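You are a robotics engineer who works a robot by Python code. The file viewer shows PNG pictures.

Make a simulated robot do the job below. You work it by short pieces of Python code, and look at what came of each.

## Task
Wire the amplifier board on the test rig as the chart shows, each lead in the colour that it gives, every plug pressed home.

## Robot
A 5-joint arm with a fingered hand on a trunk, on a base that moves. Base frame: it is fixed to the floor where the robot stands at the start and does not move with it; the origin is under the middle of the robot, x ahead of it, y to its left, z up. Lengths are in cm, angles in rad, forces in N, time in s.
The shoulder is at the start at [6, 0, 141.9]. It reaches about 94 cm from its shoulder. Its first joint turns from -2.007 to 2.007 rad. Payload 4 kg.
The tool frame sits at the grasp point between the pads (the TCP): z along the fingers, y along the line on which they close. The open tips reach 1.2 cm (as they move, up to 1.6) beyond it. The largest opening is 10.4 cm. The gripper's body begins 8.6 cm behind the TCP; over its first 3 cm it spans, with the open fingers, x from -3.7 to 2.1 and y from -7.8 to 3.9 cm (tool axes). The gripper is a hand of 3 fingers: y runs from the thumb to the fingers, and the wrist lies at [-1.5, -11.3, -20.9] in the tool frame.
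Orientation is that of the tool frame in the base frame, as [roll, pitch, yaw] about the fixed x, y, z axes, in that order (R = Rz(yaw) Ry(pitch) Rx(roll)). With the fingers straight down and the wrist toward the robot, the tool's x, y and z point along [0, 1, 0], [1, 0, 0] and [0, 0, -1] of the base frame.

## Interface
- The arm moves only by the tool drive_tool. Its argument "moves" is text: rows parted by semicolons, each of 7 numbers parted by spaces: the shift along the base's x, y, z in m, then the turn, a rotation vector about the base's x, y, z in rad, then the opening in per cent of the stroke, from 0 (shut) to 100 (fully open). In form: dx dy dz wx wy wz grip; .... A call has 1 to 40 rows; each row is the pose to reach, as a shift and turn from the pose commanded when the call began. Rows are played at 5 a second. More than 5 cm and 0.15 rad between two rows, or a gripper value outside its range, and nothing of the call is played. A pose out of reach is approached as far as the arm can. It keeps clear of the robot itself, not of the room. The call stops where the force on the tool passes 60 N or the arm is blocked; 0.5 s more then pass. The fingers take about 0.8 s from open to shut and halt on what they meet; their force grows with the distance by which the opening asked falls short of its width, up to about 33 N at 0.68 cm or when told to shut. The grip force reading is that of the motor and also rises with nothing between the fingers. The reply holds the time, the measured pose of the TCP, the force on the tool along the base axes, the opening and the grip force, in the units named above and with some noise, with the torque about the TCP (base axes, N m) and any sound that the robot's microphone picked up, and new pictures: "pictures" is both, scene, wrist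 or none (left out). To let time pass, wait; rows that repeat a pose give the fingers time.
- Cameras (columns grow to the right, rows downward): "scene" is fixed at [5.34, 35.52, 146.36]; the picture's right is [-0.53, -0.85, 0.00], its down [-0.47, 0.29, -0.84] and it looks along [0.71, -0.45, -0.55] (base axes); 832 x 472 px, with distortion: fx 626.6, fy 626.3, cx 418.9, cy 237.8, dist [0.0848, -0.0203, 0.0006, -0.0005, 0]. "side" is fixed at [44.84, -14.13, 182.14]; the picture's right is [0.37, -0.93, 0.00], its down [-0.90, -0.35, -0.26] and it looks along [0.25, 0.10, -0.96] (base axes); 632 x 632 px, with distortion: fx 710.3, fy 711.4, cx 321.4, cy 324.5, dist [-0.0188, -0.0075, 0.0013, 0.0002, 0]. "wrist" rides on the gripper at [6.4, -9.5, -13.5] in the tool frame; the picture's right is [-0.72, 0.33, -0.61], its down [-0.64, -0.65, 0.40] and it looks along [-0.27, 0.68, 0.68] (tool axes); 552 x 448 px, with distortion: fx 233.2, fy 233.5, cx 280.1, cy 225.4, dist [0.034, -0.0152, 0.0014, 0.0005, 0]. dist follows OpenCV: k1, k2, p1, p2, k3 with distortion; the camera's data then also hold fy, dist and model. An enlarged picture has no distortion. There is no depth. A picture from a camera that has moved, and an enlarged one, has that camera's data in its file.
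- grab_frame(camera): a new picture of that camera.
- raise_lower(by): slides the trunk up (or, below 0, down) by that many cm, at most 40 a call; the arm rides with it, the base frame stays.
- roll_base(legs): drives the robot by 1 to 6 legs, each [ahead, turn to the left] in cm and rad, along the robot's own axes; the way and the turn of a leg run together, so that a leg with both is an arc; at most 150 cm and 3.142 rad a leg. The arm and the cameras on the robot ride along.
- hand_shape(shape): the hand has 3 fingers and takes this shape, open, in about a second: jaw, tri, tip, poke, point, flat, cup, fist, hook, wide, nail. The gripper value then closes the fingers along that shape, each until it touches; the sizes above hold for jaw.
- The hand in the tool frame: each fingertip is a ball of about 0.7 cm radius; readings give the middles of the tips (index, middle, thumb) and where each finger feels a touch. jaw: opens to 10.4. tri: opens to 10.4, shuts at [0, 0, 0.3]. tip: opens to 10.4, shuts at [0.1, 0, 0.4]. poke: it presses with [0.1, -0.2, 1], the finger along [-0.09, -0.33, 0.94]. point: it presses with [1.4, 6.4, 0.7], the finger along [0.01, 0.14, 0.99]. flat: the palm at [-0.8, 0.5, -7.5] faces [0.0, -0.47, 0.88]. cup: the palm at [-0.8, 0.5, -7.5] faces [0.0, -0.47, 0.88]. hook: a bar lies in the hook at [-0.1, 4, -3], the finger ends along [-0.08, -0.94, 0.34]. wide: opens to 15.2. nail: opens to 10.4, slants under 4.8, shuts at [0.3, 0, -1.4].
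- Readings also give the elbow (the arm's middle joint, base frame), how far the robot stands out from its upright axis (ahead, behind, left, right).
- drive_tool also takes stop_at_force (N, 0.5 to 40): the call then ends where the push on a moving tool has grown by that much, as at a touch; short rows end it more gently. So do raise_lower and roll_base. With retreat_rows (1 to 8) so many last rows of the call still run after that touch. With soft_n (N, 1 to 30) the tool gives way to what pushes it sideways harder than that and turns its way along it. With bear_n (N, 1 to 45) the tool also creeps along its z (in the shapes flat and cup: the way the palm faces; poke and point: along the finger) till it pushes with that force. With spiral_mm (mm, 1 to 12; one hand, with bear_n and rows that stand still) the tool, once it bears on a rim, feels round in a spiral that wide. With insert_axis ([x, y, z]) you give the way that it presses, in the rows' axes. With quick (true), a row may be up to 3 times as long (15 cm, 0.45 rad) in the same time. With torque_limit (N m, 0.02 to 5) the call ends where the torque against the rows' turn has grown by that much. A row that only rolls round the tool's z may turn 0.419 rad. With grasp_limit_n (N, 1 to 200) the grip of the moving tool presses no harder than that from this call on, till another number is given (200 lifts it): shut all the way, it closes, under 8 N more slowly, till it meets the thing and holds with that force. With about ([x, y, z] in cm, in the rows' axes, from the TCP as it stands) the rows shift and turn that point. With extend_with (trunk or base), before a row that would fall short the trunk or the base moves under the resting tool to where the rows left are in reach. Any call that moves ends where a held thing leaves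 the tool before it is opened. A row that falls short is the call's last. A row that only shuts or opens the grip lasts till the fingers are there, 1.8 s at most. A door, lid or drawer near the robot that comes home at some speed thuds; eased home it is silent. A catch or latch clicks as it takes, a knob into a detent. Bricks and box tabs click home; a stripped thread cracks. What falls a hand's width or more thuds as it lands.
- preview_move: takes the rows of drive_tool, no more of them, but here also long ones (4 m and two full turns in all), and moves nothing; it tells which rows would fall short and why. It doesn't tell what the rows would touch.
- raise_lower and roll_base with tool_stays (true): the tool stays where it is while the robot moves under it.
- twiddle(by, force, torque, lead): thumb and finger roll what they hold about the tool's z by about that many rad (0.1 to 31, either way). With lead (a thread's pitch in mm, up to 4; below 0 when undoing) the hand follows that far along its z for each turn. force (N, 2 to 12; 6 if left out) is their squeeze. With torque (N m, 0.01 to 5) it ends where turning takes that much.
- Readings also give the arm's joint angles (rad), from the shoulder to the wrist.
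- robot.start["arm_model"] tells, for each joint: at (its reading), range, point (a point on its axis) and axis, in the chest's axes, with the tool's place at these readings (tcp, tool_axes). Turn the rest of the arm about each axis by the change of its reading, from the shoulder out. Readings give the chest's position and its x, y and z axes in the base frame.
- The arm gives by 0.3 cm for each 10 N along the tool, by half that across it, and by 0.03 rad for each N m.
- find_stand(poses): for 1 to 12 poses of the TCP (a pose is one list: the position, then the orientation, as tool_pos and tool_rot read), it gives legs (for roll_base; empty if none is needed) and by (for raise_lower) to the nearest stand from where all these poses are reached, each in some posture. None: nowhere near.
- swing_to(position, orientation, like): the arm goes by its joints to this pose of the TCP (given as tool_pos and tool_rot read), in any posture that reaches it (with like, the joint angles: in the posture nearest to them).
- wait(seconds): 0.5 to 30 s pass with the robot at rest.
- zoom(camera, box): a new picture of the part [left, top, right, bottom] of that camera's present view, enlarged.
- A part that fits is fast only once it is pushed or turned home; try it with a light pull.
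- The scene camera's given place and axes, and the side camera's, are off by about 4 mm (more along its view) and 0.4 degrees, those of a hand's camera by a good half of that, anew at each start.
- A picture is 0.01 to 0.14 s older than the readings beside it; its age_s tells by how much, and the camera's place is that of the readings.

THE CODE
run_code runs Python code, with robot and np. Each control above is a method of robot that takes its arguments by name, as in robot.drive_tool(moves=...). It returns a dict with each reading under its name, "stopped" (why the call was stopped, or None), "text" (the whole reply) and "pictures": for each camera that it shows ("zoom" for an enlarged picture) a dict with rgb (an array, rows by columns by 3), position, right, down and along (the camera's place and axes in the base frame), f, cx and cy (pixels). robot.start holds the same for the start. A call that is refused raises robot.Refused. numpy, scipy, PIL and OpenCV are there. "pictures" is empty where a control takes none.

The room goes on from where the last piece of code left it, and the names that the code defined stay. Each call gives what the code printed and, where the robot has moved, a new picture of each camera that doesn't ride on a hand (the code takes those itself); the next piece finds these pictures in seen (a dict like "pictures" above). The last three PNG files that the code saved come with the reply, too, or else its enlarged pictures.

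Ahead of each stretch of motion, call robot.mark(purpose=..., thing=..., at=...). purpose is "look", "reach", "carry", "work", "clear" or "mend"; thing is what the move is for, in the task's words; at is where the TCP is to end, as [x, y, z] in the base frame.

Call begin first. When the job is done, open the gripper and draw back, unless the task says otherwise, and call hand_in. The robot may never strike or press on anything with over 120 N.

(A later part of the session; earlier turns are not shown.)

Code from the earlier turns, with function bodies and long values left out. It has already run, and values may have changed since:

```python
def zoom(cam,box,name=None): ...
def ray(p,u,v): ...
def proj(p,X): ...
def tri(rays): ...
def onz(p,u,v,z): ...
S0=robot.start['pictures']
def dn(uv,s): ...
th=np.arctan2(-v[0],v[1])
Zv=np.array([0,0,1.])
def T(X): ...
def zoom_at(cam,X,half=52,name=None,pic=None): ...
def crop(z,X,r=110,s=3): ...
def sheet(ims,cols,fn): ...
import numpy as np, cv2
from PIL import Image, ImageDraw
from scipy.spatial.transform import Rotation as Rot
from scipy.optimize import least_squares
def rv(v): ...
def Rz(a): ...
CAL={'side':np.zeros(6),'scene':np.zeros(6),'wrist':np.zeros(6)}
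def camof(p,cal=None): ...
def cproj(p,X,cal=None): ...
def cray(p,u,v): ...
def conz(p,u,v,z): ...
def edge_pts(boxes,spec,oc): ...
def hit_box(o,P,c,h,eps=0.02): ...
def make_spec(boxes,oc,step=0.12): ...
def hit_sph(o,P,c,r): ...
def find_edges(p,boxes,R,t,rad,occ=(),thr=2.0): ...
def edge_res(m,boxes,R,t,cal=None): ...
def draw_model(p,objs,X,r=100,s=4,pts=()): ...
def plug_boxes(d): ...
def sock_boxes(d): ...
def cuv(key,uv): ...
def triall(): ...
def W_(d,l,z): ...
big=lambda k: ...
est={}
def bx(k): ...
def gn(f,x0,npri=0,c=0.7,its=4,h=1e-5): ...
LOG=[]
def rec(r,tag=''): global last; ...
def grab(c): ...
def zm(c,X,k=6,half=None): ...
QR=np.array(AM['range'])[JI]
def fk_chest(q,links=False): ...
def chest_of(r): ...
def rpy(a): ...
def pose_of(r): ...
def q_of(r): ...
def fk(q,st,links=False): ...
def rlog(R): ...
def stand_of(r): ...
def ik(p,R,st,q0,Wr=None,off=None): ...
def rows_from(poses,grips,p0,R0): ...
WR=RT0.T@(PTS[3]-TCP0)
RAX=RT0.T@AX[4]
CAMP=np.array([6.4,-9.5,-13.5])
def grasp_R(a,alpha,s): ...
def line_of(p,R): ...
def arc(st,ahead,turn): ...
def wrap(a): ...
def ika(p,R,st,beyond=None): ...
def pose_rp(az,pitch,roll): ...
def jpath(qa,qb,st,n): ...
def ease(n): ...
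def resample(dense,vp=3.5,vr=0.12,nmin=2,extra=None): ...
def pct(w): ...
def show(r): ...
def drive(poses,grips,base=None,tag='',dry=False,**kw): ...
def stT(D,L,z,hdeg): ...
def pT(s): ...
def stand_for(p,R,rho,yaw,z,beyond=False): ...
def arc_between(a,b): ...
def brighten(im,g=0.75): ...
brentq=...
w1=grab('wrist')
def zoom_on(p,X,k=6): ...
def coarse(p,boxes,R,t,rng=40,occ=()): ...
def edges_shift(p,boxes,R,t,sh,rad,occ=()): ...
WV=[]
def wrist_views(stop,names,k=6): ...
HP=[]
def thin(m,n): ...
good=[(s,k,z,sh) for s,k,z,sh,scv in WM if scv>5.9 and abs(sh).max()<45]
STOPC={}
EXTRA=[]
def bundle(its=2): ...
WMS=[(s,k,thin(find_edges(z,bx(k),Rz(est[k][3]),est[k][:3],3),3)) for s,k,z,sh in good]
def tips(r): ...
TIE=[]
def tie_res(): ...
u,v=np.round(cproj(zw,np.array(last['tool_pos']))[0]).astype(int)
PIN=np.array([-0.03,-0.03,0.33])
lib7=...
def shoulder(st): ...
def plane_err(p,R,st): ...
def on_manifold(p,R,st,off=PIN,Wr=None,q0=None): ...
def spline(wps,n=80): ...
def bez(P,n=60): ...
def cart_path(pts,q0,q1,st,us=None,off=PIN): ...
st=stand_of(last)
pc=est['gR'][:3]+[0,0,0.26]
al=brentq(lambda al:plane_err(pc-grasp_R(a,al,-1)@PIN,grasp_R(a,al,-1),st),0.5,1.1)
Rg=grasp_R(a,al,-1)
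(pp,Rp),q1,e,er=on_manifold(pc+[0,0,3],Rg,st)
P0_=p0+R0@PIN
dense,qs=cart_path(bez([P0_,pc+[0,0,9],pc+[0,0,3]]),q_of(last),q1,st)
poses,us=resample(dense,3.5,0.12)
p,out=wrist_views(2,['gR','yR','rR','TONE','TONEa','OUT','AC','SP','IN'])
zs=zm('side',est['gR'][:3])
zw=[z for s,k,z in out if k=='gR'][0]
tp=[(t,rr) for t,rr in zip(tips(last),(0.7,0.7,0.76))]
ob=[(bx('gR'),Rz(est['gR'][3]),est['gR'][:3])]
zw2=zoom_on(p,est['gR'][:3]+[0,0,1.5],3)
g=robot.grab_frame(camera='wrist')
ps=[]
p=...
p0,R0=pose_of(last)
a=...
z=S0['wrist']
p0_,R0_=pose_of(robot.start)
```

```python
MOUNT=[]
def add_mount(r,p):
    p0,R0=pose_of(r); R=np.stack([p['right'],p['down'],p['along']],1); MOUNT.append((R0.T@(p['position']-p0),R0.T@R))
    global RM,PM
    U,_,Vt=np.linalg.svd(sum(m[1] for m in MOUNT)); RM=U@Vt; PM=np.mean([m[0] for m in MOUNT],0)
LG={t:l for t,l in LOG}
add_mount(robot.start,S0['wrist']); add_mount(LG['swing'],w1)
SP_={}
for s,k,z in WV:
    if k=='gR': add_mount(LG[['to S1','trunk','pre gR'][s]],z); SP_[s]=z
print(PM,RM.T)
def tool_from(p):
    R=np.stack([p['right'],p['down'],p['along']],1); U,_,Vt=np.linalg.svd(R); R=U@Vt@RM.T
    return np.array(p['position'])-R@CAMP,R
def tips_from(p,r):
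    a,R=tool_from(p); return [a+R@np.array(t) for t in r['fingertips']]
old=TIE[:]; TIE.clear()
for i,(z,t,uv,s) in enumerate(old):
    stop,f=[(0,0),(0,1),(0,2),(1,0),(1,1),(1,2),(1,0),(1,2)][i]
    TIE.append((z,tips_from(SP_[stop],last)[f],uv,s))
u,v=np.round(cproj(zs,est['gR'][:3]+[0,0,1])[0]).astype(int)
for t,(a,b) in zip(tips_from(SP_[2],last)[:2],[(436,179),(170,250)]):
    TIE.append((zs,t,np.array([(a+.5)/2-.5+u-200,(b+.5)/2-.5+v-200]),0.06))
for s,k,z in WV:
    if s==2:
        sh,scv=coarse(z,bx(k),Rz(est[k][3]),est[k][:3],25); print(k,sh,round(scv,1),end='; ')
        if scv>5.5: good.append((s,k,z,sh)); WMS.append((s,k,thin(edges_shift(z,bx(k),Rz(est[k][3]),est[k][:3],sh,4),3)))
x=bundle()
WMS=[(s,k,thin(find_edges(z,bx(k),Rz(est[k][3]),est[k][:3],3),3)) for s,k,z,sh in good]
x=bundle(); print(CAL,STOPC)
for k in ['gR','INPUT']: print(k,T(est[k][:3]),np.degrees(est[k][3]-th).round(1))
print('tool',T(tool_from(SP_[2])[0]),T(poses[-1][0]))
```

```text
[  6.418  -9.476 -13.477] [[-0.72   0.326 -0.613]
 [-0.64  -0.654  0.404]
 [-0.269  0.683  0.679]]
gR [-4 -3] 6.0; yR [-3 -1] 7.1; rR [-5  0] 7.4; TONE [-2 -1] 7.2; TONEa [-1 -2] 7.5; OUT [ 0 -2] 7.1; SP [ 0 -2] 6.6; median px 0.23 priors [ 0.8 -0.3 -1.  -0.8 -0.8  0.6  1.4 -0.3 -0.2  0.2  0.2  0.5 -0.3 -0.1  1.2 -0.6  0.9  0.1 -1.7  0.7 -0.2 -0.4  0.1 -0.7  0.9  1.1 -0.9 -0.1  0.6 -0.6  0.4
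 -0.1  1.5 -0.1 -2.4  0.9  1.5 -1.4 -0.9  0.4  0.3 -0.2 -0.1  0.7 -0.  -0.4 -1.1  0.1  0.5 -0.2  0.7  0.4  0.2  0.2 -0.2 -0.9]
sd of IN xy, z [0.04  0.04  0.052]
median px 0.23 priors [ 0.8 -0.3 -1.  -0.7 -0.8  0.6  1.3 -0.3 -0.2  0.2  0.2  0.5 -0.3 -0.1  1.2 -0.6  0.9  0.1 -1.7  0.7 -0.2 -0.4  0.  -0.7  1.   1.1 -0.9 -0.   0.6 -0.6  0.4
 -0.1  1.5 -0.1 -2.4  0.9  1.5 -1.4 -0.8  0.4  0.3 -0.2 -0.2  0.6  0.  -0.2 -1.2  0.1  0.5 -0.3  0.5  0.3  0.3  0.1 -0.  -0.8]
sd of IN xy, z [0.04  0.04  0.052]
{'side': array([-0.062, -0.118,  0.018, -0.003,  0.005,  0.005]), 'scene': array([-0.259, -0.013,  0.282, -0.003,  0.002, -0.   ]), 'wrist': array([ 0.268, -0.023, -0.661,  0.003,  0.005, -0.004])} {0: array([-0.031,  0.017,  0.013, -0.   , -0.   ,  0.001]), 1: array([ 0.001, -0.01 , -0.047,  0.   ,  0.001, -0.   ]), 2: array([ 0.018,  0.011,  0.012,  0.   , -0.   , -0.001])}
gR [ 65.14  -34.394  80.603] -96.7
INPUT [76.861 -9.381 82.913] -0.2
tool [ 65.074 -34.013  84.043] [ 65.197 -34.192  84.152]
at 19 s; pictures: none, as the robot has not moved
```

```python
lib8=r'''
class Cur: pass
def fuse(pred=None,wp=1.0):
    """best estimate of the tool's pose: reading, hand camera's pose and what was commanded"""
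    p=grab('wrist'); Cur.pic=p; a,A=pose_of(last); b,B=tool_from(p)
    P=[a,b];Rs=[A,B];w=[1,1.3]
    if pred is not None and np.linalg.norm(pred[0]-(a+b)/2)<0.3 and np.linalg.norm(rlog(pred[1]@A.T))<0.012: P.append(pred[0]);Rs.append(pred[1]);w.append(wp)
    w=np.array(w)/sum(w); Cur.p=w@np.array(P); Cur.R=Rot.from_matrix(np.array(Rs)).mean(w).as_matrix()
    Cur.q=q_of(last); pc,Rc=fk_chest(Cur.q); M=Cur.R@Rc.T; h=np.arctan2(M[1,0]-M[0,1],M[0,0]+M[1,1]); Cur.st=np.r_[Cur.p-Rz(h)@pc,h]
    return Cur.p,Cur.R
def move(poses,grips,tag='',**kw):
    r=drive(poses,grips,(Cur.p,Cur.R),tag,**kw)
    if r is not None:
        fuse(poses[-1] if not r['stopped'] else None); print('    off aim',T(Cur.p-poses[-1][0]).round(2),np.degrees(T(rlog(Cur.R@poses[-1][1].T))).round(2))
    return r
def line_to(p,R,n=20,p0=None,R0=None):
    p0=Cur.p if p0 is None else p0; R0=Cur.R if R0 is None else R0
    return [(p0+(p-p0)*t,rv(t*rlog(R@R0.T))@R0) for t in np.linspace(0,1,n)]
def tipsn(): return [(Cur.p+Cur.R@np.array(t),rr) for t,rr in zip(last['fingertips'],(0.7,0.7,0.76))]
def look(X,objs=(),fn='a.png',cams=('side','wrist'),k=(6,4,6),r=200,tips_=True):
    ims=[];zs={}
    for c in cams:
        z=zoom_on(grab(c),X,{'side':k[0],'wrist':k[1],'scene':k[2]}[c])
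        if z is None: continue
        zs[c]=z; z2=dict(z); z2['rgb']=brighten(z['rgb']); ims.append(draw_model(z2,objs,X,r,2 if r>110 else 4,tipsn() if tips_ else ()))
    if fn: sheet(ims,len(ims) if len(ims)<3 else 2,fn)
    return zs
'''
open('lib8.py','w').write(lib8); exec(lib8)
fuse(); st=Cur.st; a=Rz(est['gR'][3])[:,0]; pc=est['gR'][:3]+[0,0,0.28]
al=brentq(lambda al:plane_err(pc-grasp_R(a,al,-1)@PIN,grasp_R(a,al,-1),st),0.5,1.1); Rg=grasp_R(a,al,-1); print(np.degrees(al))
poses,us=resample(line_to(pc-Rg@PIN,Rg),1.0,0.1)
robot.mark(purpose='reach',thing='grey lead plug',at=poses[-1][0].round(1).tolist())
r=move(poses,pct(3.3),'down gR',stop_at_force=4)
zs=look(est['gR'][:3],[(bx('gR'),Rz(est['gR'][3]),est['gR'][:3])])
print([T(t[0]).round(2) for t in tipsn()])
```

```text
46.689542826453284
t 20.9 stopped None TCP(D,L,z) [ 65.23 -34.16  81.12] F [0.2 0.4 0.8] tq [-0.01, -0.04, 0.01] w 3.28 gf 0.0 q [-1.524  1.244  1.484 -0.581 -1.052] stand [ 27.84  24.85 120.13] -138.13
    fingertips: [[-0.03, 2.32, 0.42], [-0.83, -0.37, -4.75], [-0.03, -2.41, 0.25]]
    joints allow a turn about the tool's z of: [0.0, 0.0]
    off aim [ 0.04 -0.05  0.04] [-0.03 -0.15 -0.05]
[array([ 67.5 , -34.79,  80.86]), array([ 65.2 , -31.28,  84.98]), array([ 62.82, -34.11,  80.97])]
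at 21 s; pictures: scene, side, a.png
```

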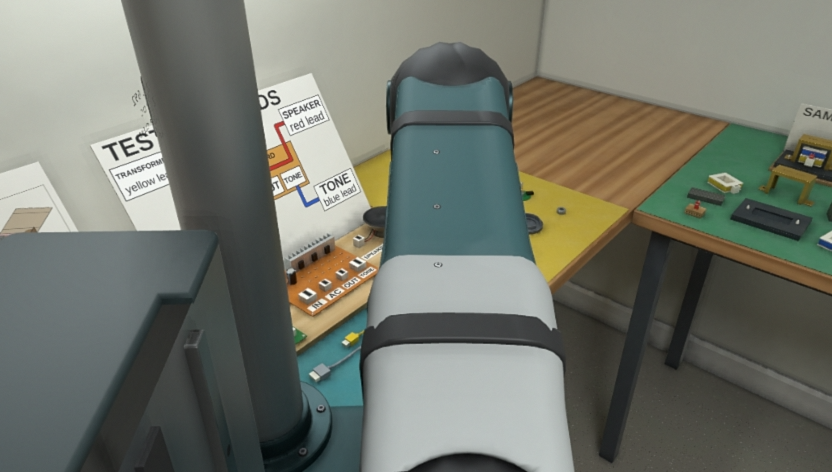

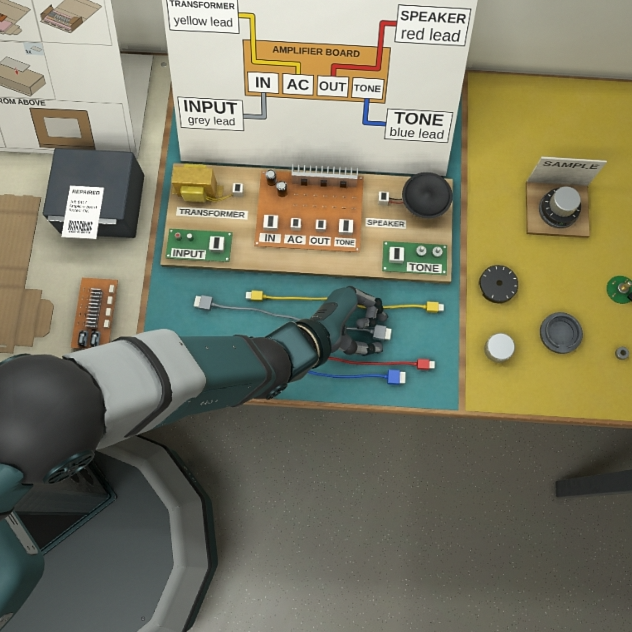

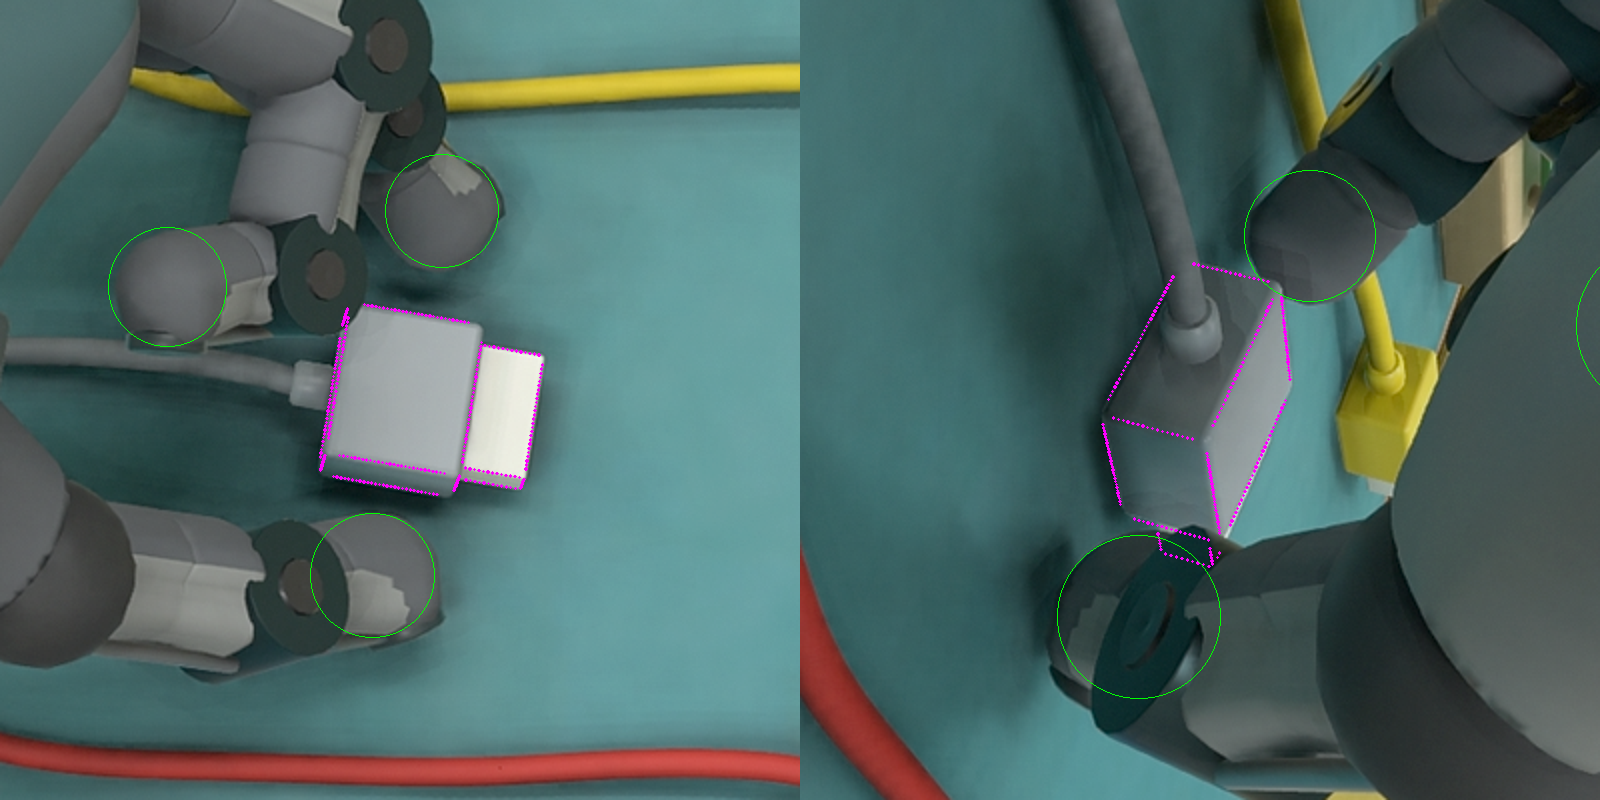

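```python
tgt=(Cur.p+[0,0,-0.12],Cur.R)
robot.mark(purpose='reach',thing='grey lead plug',at=tgt[0].round(1).tolist())
r=move([tgt]*4,[pct(2.7),pct(2.1),pct(1.6),0],'close gR')
zs=look(est['gR'][:3],[(bx('gR'),Rz(est['gR'][3]),est['gR'][:3])])
print([T(t[0]).round(2) for t in tipsn()])
```

```text
t 22.4 stopped None TCP(D,L,z) [ 65.23 -34.23  81.13] F [-1.  -0.1  2.6] tq [-0.01, -0.02, 0.01] w 1.69 gf 16.3 q [-1.524  1.25   1.478 -0.581 -1.052] stand [ 27.84  24.83 120.34] -138.16
    mean force: [0.43, -0.27, 3.37]
    fingertips: [[0.05, 1.44, 0.3], [-0.91, -0.4, -5.46], [-0.09, -1.53, 0.24]]
    touch: [[0.08, 0.99, 0.42], -, [-0.06, -1.0, 0.21]]
    joints allow a turn about the tool's z of: [0.0, 0.0]
    off aim [ 0.05 -0.03  0.07] [-0.09 -0.11 -0.03]
[array([ 66.7 , -34.57,  80.84]), array([ 65.27, -30.83,  85.48]), array([ 63.74, -34.27,  80.97])]
at 22 s; pictures: scene, side, a.png
```

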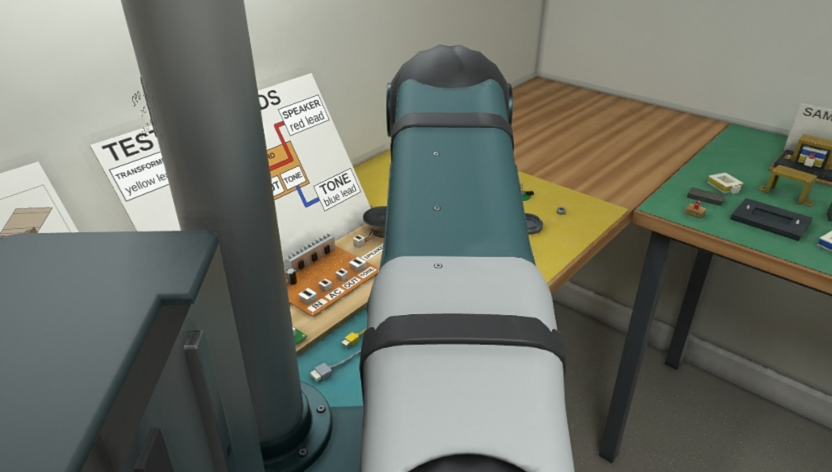

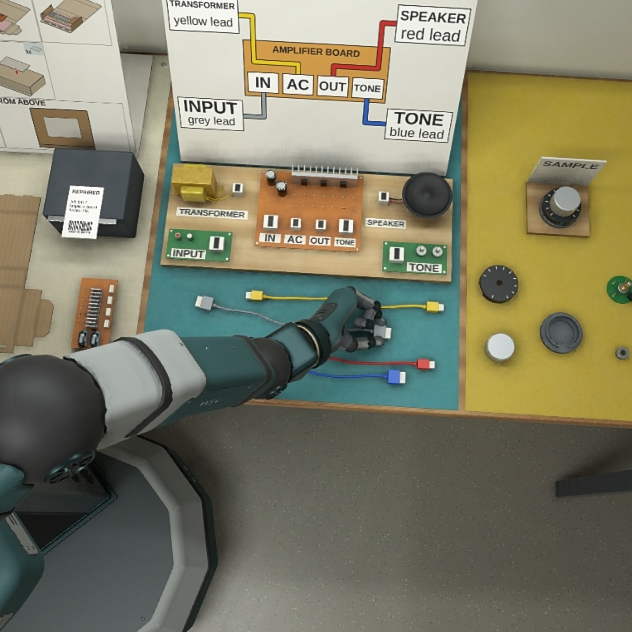

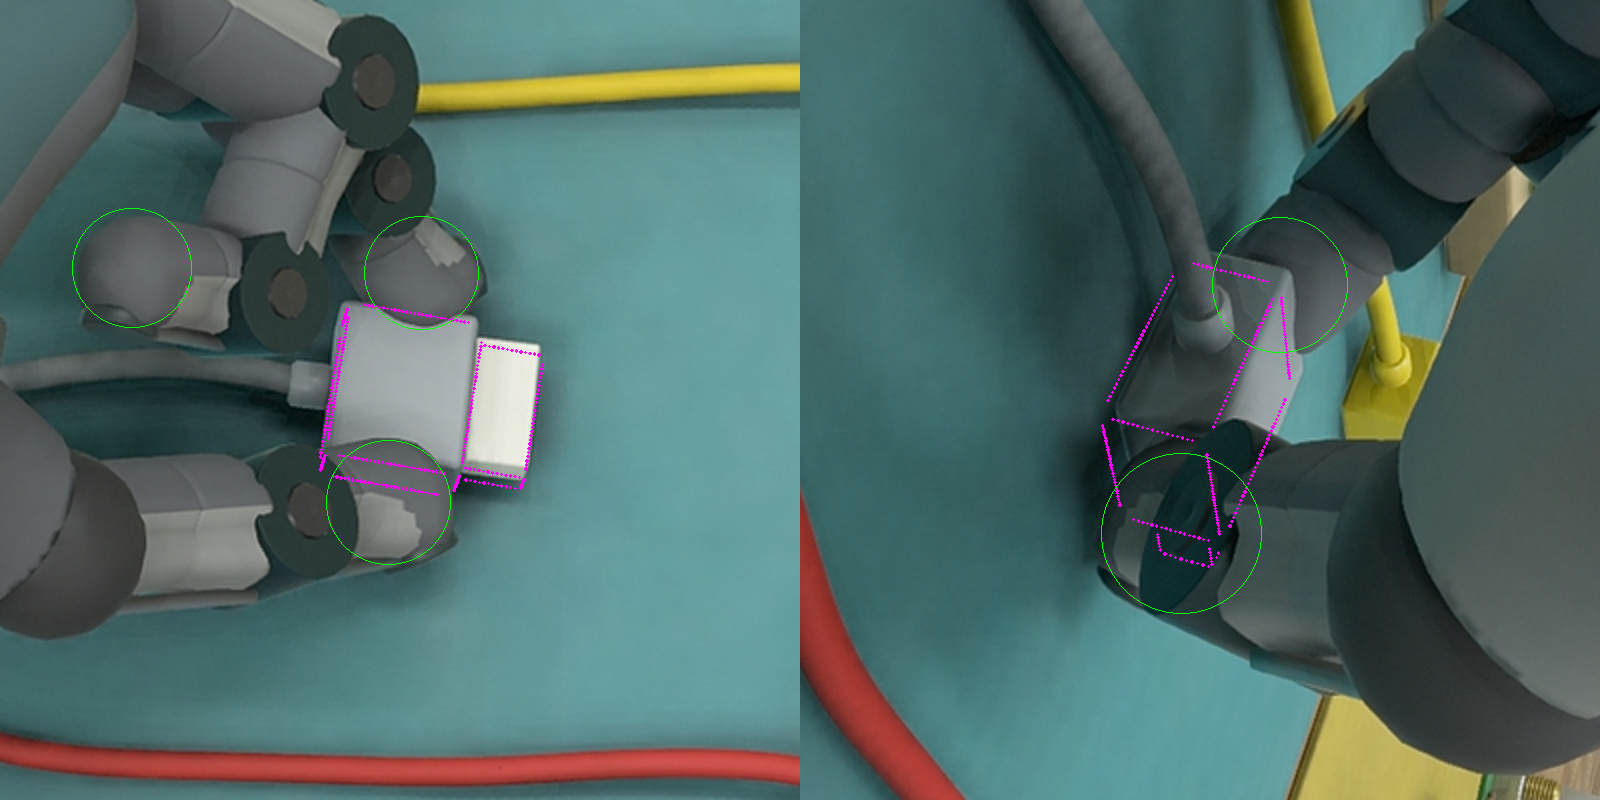

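```python
PIN=np.array([-0.02,-0.03,0.28]); exec(lib7)
st=Cur.st; P_=Cur.p+Cur.R@PIN
tgt=W_(64,-26.5,90.5)
# upright hand: roll 0, roll axis 40 deg below the horizontal
d=tgt-shoulder(st); Ru=pose_rp(np.arctan2(d[1],d[0]),np.radians(40),0)
(pu,Ru),q1,e,er=on_manifold(tgt,Ru,st); print(q1)
pts=bez([P_,P_+[0,0,5]+W_(0,1,0),tgt]); us=np.clip((np.linspace(0,1,60)-0.12)/0.88,0,1); us=us*us*(3-2*us)
dense,qs=cart_path(pts,Cur.q,q1,st,us)
poses,us=resample(dense,1.6,0.12); print(len(poses))
robot.mark(purpose='carry',thing='grey lead plug',at=(est['INPUT'][:3]+[0,0,1]).round(1).tolist())
r=move(poses,0,'lift gR')
zs=look(Cur.p,[],tips_=False)
```

```text
[-1.526  0.871  1.84  -0.442 -0.016]
14
t 25.6 stopped None TCP(D,L,z) [ 63.89 -26.43  90.79] F [-0.7 -0.9 -0.6] tq [0.01, -0.01, 0.01] w 1.93 gf 14.7 q [-1.525  0.867  1.84  -0.436 -0.021] stand [ 27.68  24.82 120.16] -137.97
    fingertips: [[0.05, 1.44, 0.3], [-0.91, -0.24, -5.95], [0.15, -1.55, 0.16]]
    touch: [[0.14, 0.98, 0.31], -, [0.12, -1.02, 0.17]]
    joints allow a turn about the tool's z of: [0.0, 0.0]
    off aim [-0.01 -0.05  0.  ] [-0.08  0.26  0.15]
at 26 s; pictures: scene, side, a.png
```

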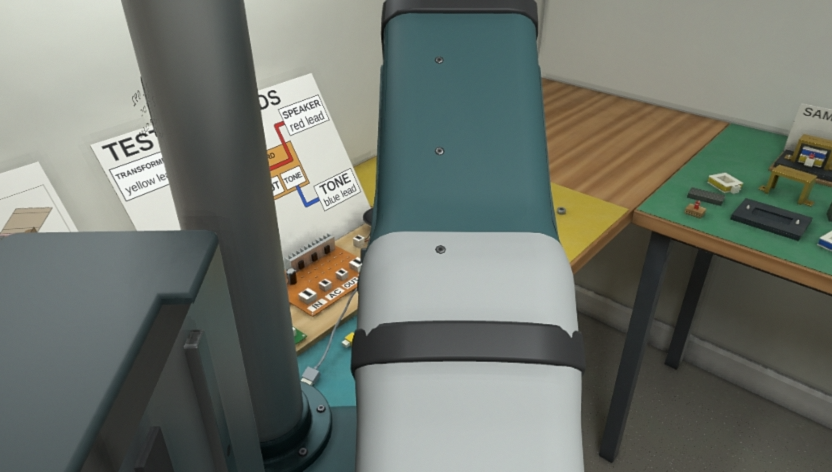

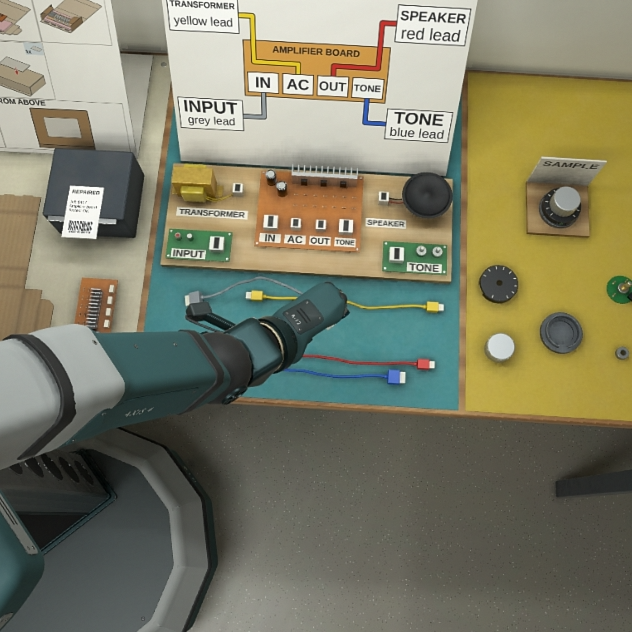

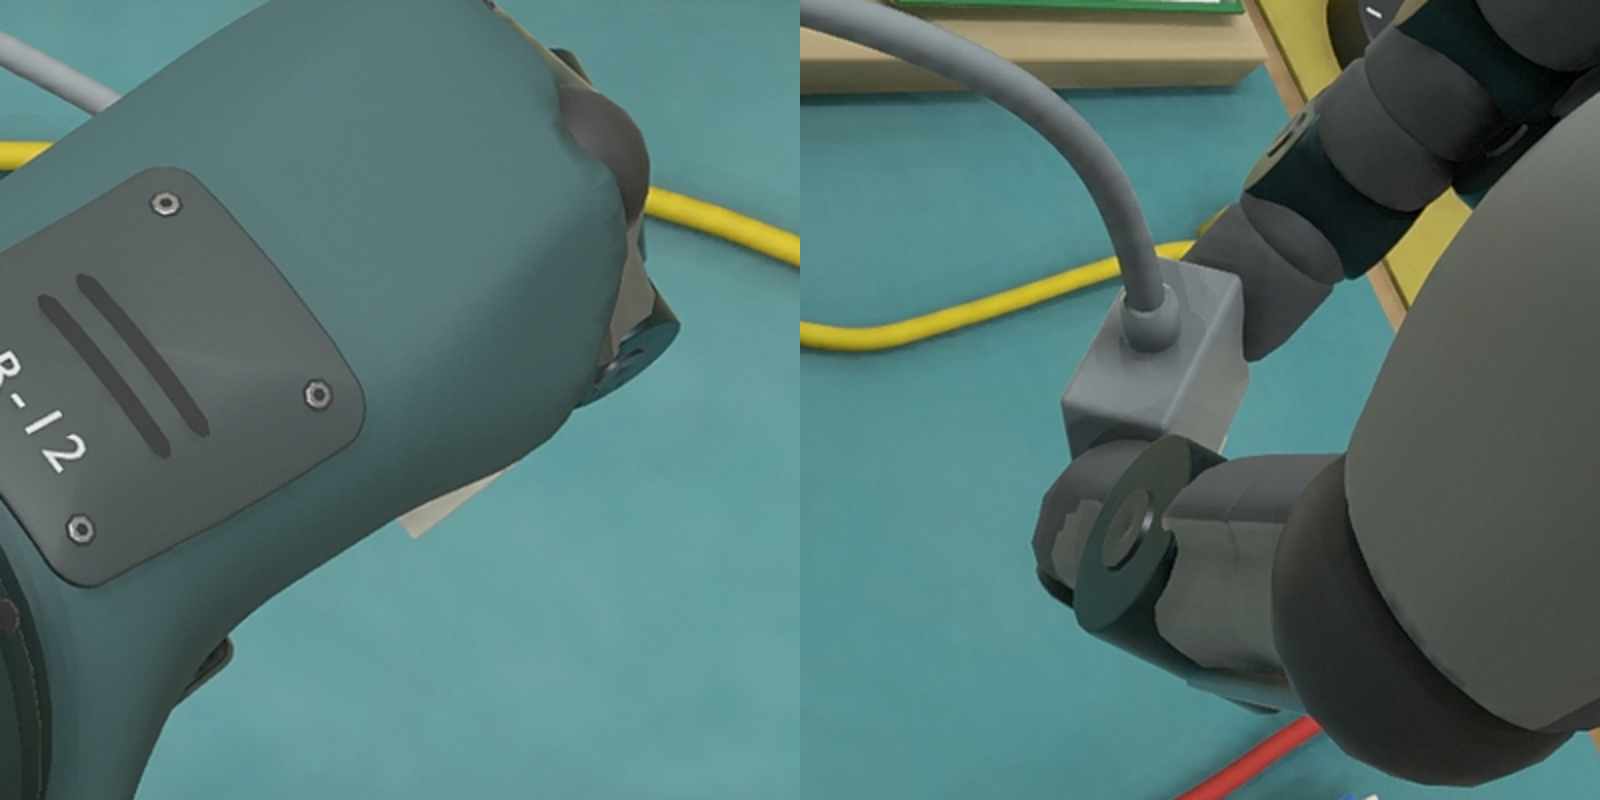

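```python
lib9=r'''
def hand_occ(p=None,R=None):
    p=Cur.p if p is None else p; R=Cur.R if R is None else R
    i,m,t=[np.array(x) for x in last['fingertips']]
    L=[(i,0.72),(t,0.86),(m,0.75),(t+[0,-0.25,-0.8],0.85),(t+[0,-0.45,-1.6],1.0),(t+[0,-0.7,-2.6],0.9),(t+[0,-1.0,-3.7],1.0),(t+[0,-1.3,-4.8],1.2),
       (i+[0.1,0.7,-0.7],0.72),(i+[0.25,1.4,-1.5],0.8),(i+[0.4,1.8,-2.6],0.8),(i+[0.5,2.2,-3.8],0.9)]
    return [(p+R@c,r) for c,r in L]
def fit6(pics,boxes,R,t,prior=None,rads=(10,6,4,2.5,2),occ=(),verbose=True):
    """free pose of one thing from several pictures; prior(R,t) gives further residuals"""
    for rad in rads:
        ms=[find_edges(z,boxes,R,t,rad,occ) for z in pics]
        for m in ms: m['P']=edge_pts(boxes,m['spec'],m['oc']) if m['spec'] else np.zeros((0,3))
        def f(x):
            R2=rv(x[3:])@R; t2=t+x[:3]
            out=[((cproj(m['p'],m['P']@R2.T+t2)-m['uv'])*m['nr']).sum(1)*m['wt'] for m in ms if len(m['P'])]
            pr=np.r_[x[:3]/1.0,x[3:]/0.5] if prior is None else prior(R2,t2); f.n=len(pr)
            return np.concatenate(out+[pr])
        f(np.zeros(6)); x,res,C=gn(f,np.zeros(6),f.n,c=max(rad/3,0.7),its=2); R=rv(x[3:])@R; t=t+x[:3]
    if verbose: print('   fit: n',[len(m['spec']) for m in ms],'median px',np.median(abs(res[:-f.n])).round(2),'sd',np.sqrt(np.diag(C))[:3].round(2),np.degrees(np.sqrt(np.diag(C))[3:]).round(1))
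    return R,t
def inhand(Rh,th_,boxes,cams=('wrist',),fn='a.png',rads=(12,8,5,3,2),soft=1.0):
    """refit the held plug; Rh, th_ are its pose in the tool frame"""
    R=Cur.R@Rh; t=Cur.p+Cur.R@th_; X=t+R[:,0]*0.4
    pics=[]
    for c in cams:
        z=zoom_on(grab(c),X,6 if c!='wrist' else 5)
        if z is not None: pics.append(z)
    ft=[Cur.p+Cur.R@np.array(last['fingertips'][i]) for i in (0,2)]; mid=ft[0]*0.52+ft[1]*0.48; R0_,t0_=R,t
    ax=int(np.argmax(abs(R.T@Cur.R[:,1])))
    def prior(R2,t2): return np.r_[((mid-t2)@R2[:,ax])/0.05,(t2-t0_)/(0.15*soft),rlog(R2@R0_.T)/(0.08*soft)]
    R,t=fit6(pics,boxes,R,t,prior,rads,hand_occ())
    ims=[]
    for z in pics:
        z2=dict(z); z2['rgb']=brighten(z['rgb']); ims.append(draw_model(z2,[(boxes,R,t)],X,130,3))
    if fn: sheet(ims,len(ims) if len(ims)<3 else 2,fn)
    Rh2,th2=Cur.R.T@R,Cur.R.T@(t-Cur.p)
    print('   in hand',th2.round(2),'turned by',np.degrees(rlog(Rh2@Rh.T)).round(1),'pinch in plug',(R.T@(mid-t)).round(2))
    Cur.pics=pics
    return Rh2,th2
'''
open('lib9.py','w').write(lib9); exec(lib9)
pc_,Rc_=pose_of(LOG[-2][1])
RH0=Rc_.T@Rz(est['gR'][3]); TH0=Rc_.T@(est['gR'][:3]+[0.05,0,0.05]-tgt_close if False else est['gR'][:3]-pc_)
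print(TH0)
Rh=rv([0,0,0.06])@RH0; thh=TH0+[0.05,0,0]
Rh,thh=inhand(Rh,thh,bx('gR'),rads=(16,12,8,5,3,2))
print(np.degrees(rlog(Rh@RH0.T)), Rh)
```

```text
[ 0.267 -0.075  0.486]
   fit: n [59] median px 0.12 sd [0.03 0.04 0.04] [0.5 0.6 0.4]
   in hand [0.27 0.02 0.34] turned by [ 1.1 -0.1 -2. ] pinch in plug [ 0.04 -0.02  0.2 ]
[ 1.143 -0.122  1.468] [[-0.686 -0.02  -0.727]
 [-0.029  1.     0.   ]
 [ 0.727  0.021 -0.687]]
at 26 s; pictures: a.png
```

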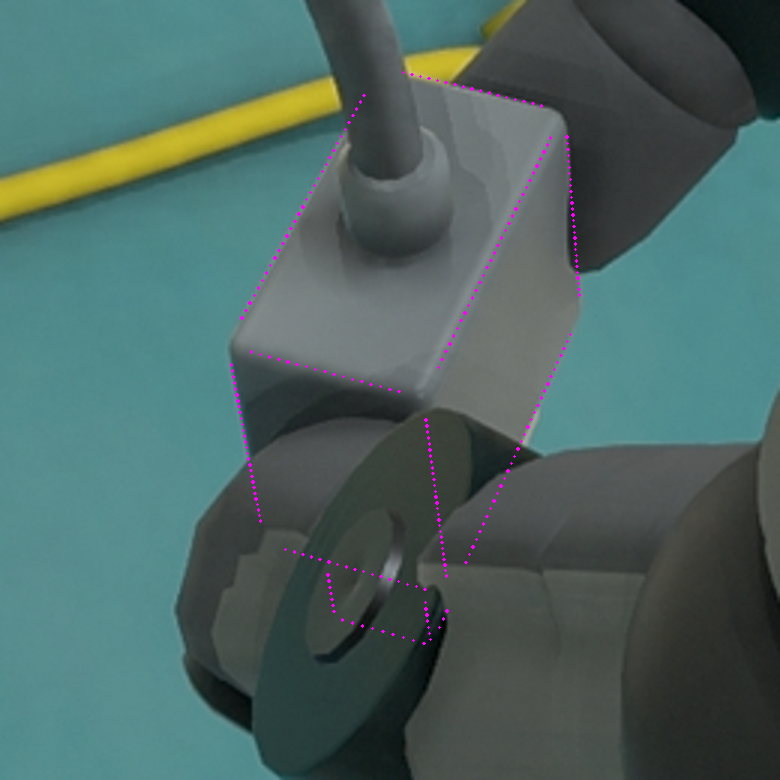

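```python
lib10=r'''
NOSE=0.84+0.79   # from the body's middle to the nose's tip
def plug_R(k,sign=1):
    y=Rz(est[k][3])[:,0]*sign; x=-Zv; return np.stack([x,y,np.cross(x,y)],1)
def insert_pose(k,Rh,thh,gap=0.0,sign=None):
    """tool pose with the nose's tip gap above the socket's top"""
    if sign is None: sign=1 if Rh[1,1]>0 else -1
    Rp=plug_R(k,sign); R=Rp@Rh.T; c=est[k][:3]+[0,0,NOSE+gap]; return c-R@thh,R
def plan_arc(st,p,R,rho,beyond=False,lo=0.3,hi=2.3):
    y=brentq(lambda y:arc_between(st,stand_for(p,R,rho,y,st[2],beyond))[2],lo,hi); s2=stand_for(p,R,rho,y,st[2],beyond)
    return s2,y,arc_between(st,s2)[:2]
LEGS=[(47.5,-85.3),(59.6,45.8)]
def check_arc(st,legs,q=None,pr=True):
    worst=[99,99,99]; tc=[]
    for a,t in legs:
        for u in np.linspace(0,1,21)[1:]:
            s=arc(st,a*u,t*u); c=T(s[:3])[:2]; h=s[3]-th
            worst[0]=min(worst[0],min(np.hypot(*(c-l)) for l in LEGS)-32.7)
            for mx,my in((-4,9),(-4,-9),(-23,9),(-23,-9)):
                m=c+Rz(h)[:2,:2]@[mx,my]; worst[1]=min(worst[1],54.5-m[0]); worst[2]=min(worst[2],m[1]+80.6)
            if q is not None: tc.append(T(fk(q,s)[0])[:2])
        st=arc(st,a,t)
    if pr: print('   end',pT(st),'clearance leg, mast-table, mast-table2',np.round(worst,1),'' if q is None else np.round(tc[3::4],0).tolist())
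    return st,worst
'''
open('lib10.py','w').write(lib10); exec(lib10)
pi_,Ri=insert_pose('INPUT',Rh,thh)
for rho in (46,50,54):
    s2,y,leg=plan_arc(Cur.st,pi_,Ri,rho); print(rho,np.degrees(y).round(1),np.round(leg,3)); check_arc(Cur.st,[leg],Cur.q)
```

```text
46 85.8 [85.404  1.634]
   end [ 26.21 -51.42 120.15 -44.4 ] clearance leg, mast-table, mast-table2 [ 7.3  7.4 25.6] [[68.0, -25.0], [71.0, -23.0], [74.0, -20.0], [75.0, -16.0], [75.0, -12.0]]
50 89.6 [87.339  1.566]
   end [ 23.5  -53.78 120.15 -48.28] clearance leg, mast-table, mast-table2 [ 6.9  7.4 23.8] [[67.0, -26.0], [70.0, -25.0], [72.0, -23.0], [74.0, -21.0], [75.0, -18.0]]
54 93.3 [89.45   1.503]
   end [ 20.79 -56.18 120.15 -51.91] clearance leg, mast-table, mast-table2 [ 6.8  7.5 22. ] [[66.0, -27.0], [69.0, -27.0], [71.0, -27.0], [73.0, -25.0], [74.0, -24.0]]
at 26 s; pictures: none, as the robot has not moved
```

```python
DRV=[]
def roll(legs,tag=''):
    st=Cur.st.copy(); want=st
    for a,t in legs: want=arc(want,a,t)
    r=rec(robot.roll_base(legs=[[float(a),float(t)] for a,t in legs]),tag); show(r); fuse()
    DRV.append((st,legs,want,Cur.st.copy())); print('    wanted',pT(want),'got',pT(Cur.st)); return r
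s2,y,leg=plan_arc(Cur.st,pi_,Ri,48)
robot.mark(purpose='carry',thing='grey lead plug',at=pi_.round(1).tolist())
r=roll([leg],'to right')
print('plane err deg',np.degrees(plane_err(pi_,Ri,Cur.st)))
Rh,thh=inhand(Rh,thh,bx('gR'),cams=('wrist','scene'))
Image.fromarray(brighten(Cur.pic['rgb'])).resize((1104,896),Image.LANCZOS).save('b.png')
```

```text
t 31.3 stopped None TCP(D,L,z) [ 74.93 -15.58  90.74] F [-0.1 -0.5  0.2] tq [0.01, -0.01, -0.02] w 1.78 gf 14.4 q [-1.525  0.869  1.838 -0.436 -0.023] stand [ 24.22 -52.62 120.17] -47.06
    fingertips: [[0.05, 1.44, 0.3], [-0.91, -0.24, -5.95], [-0.05, -1.58, 0.28]]
    touch: [[0.08, 1.05, 0.29], -, [-0.03, -1.0, 0.24]]
    cut short: leg 1
    wanted [ 24.85 -52.6  120.15 -46.37] got [ 24.19 -52.6  120.12 -47.02]
plane err deg -0.5106552747247499
   fit: n [65, 62] median px 0.19 sd [0.01 0.   0.01] [0.4 0.4 0.3]
   in hand [ 0.3  -0.01  0.46] turned by [-1.5  0.3 -1. ] pinch in plug [0.07 0.   0.33]
at 31 s; pictures: scene, side, a.png, b.png
```

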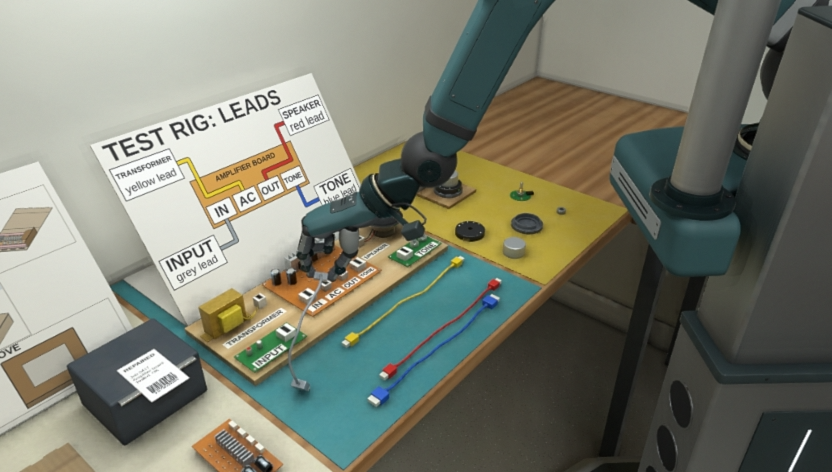

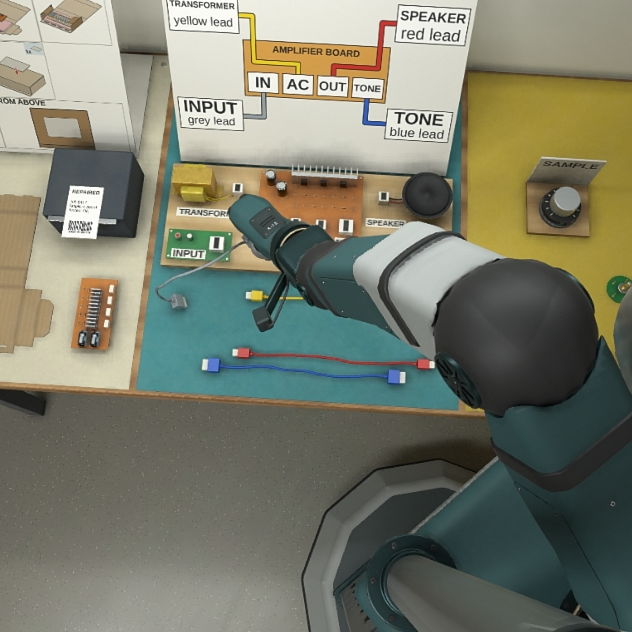

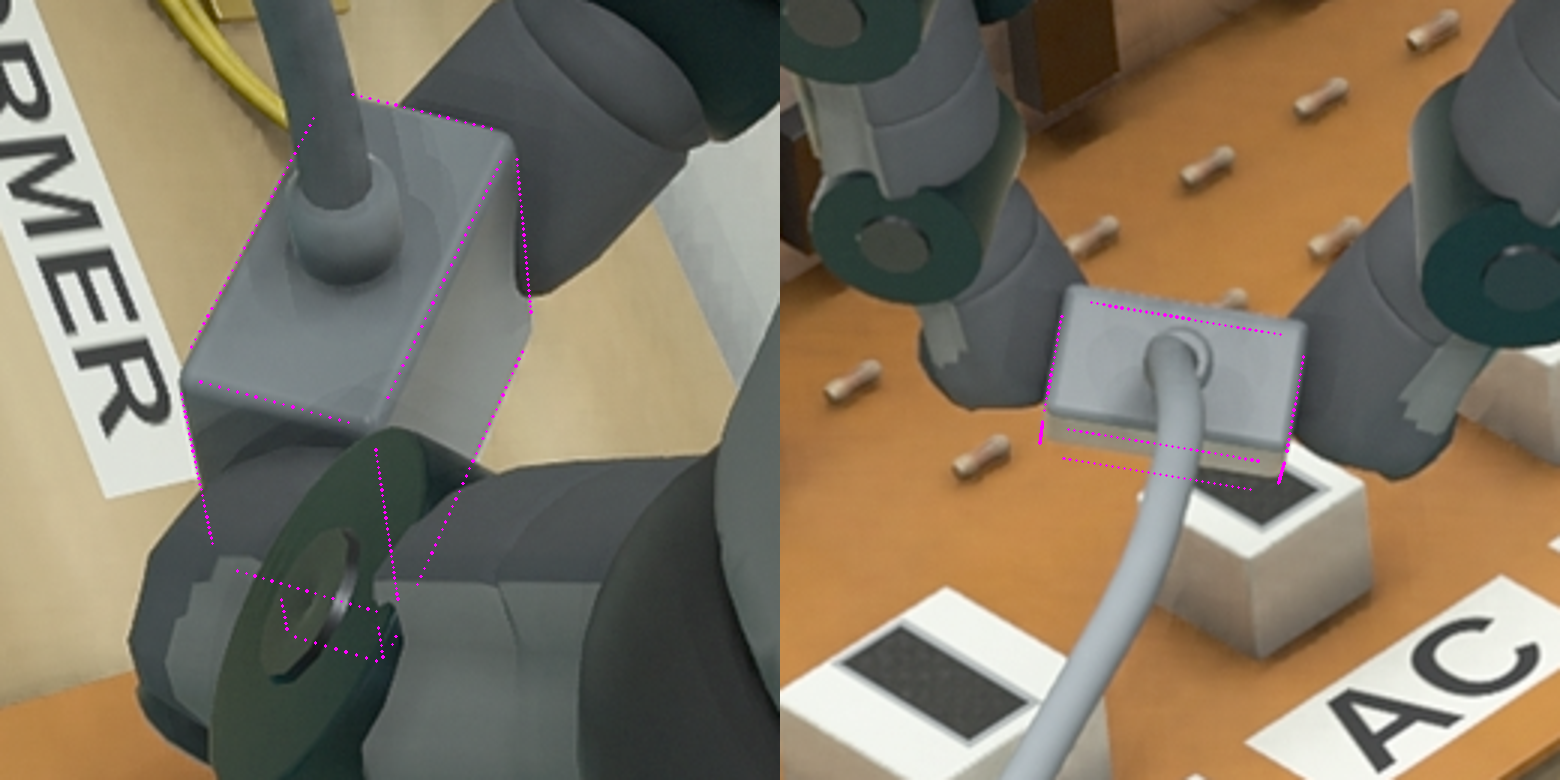

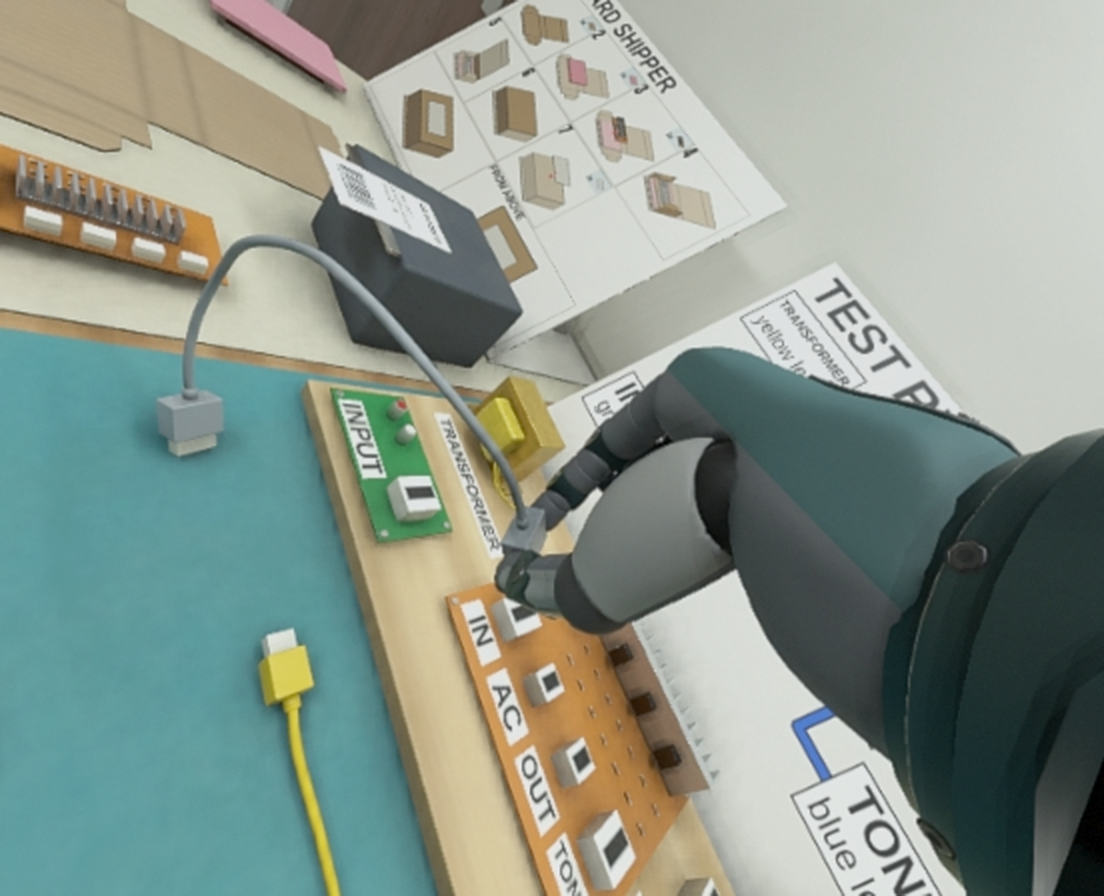

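```python
print(last['text'][-300:])
def add_stop(s,names,thr=5.8,rng=25):
    p,out=wrist_views(s,names)
    for s_,k,z in out:
        sh,scv=coarse(z,bx(k),Rz(est[k][3]),est[k][:3],rng); print(k,sh,round(scv,1),end='; ')
        if scv>thr: good.append((s,k,z,sh)); WMS.append((s,k,thin(edges_shift(z,bx(k),Rz(est[k][3]),est[k][:3],sh,4),3)))
    print()
add_stop(3,['INPUT','AC','OUT','TONEa','yL','rL','bL'])
add_mount(last,Cur.pic)
sigs=np.array([.05,.05,.05,.001,.001,.001])
x=bundle()
WMS=[(s,k,thin(find_edges(z,bx(k),Rz(est[k][3]),est[k][:3],3),3)) for s,k,z,sh in good]
x=bundle(); print(CAL,STOPC[3])
for k in ['INPUT','IN']: print(k,T(est[k][:3]),np.degrees(est[k][3]-th).round(1))
Rh,thh=inhand(Rh,thh,bx('gR'),cams=('wrist','scene'))
```

```text
ow: [59.49, -21.54, 138.98]
trunk travel left (down, up): [-71.5, 27.5]
robot x, y, heading: [39.31, -42.86, -0.516]
stands out: [28.6, 28.6, 65.9, 32.6]
chest position: [39.17, -42.64, 120.23]
chest axes: [[0.8713, -0.4908, 0.0001], [0.4908, 0.8713, -0.0003], [0.0001, 0.0003, 1.0]]
cut short: leg 1
INPUT [-7 -4] 7.9; AC [-5 -6] 7.8; OUT [-8 -4] 7.5; TONEa [-6 -5] 7.7; yL [-7 -3] 7.9; 
median px 0.23 priors [ 0.9 -0.3 -1.  -0.8 -0.8  0.6  1.4 -0.5 -0.1  0.   0.2  0.3 -0.6 -0.1  1.  -0.7  1.3  0.3 -1.4  0.8 -0.1 -0.5  0.  -0.8  0.9  0.8 -0.6  0.   0.5 -0.6  0.2
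 -0.2  1.5 -0.  -2.4  1.2  1.7 -1.4 -1.   0.5  0.2  0.1 -0.5  0.5 -0.3  0.  -1.   0.4  0.3 -0.5  0.2 -0.   0.2  0.5 -0.3 -1.   1.1  0.2 -0.2 -0.8  0.9  0.5]
sd of IN xy, z [0.033 0.035 0.046]
median px 0.24 priors [ 0.8 -0.3 -1.  -0.7 -0.9  0.6  1.4 -0.5 -0.2  0.   0.1  0.3 -0.6 -0.2  0.9 -0.8  1.2  0.1 -1.5  0.7 -0.1 -0.5  0.1 -0.8  0.9  0.9 -0.6 -0.   0.6 -0.6  0.3
 -0.2  1.6 -0.  -2.4  1.1  1.6 -1.5 -0.8  0.4  0.2 -0.  -0.3  0.7 -0.1 -0.1 -1.1  0.2  0.5 -0.3  0.5  0.2 -0.1  0.4 -0.4 -0.9  0.7  0.3  0.2 -0.5  0.7  0. ]
sd of IN xy, z [0.034 0.035 0.046]
{'side': array([-0.042, -0.16 ,  0.027, -0.004,  0.004,  0.004]), 'scene': array([-0.187, -0.003,  0.29 , -0.003,  0.001, -0.001]), 'wrist': array([ 0.281, -0.001, -0.664,  0.003,  0.005, -0.005])} [ 0.033  0.015  0.01  -0.001  0.001  0.   ]
INPUT [76.823 -9.358 82.927] -0.1
IN [ 80.8   -17.139  82.927] -0.1
   fit: n [65, 69] median px 0.17 sd [0.01 0.   0.01] [0.4 0.4 0.3]
   in hand [ 0.29 -0.03  0.43] turned by [ 0.6 -0.   0.2] pinch in plug [0.09 0.02 0.3 ]
at 31 s; pictures: a.png
```

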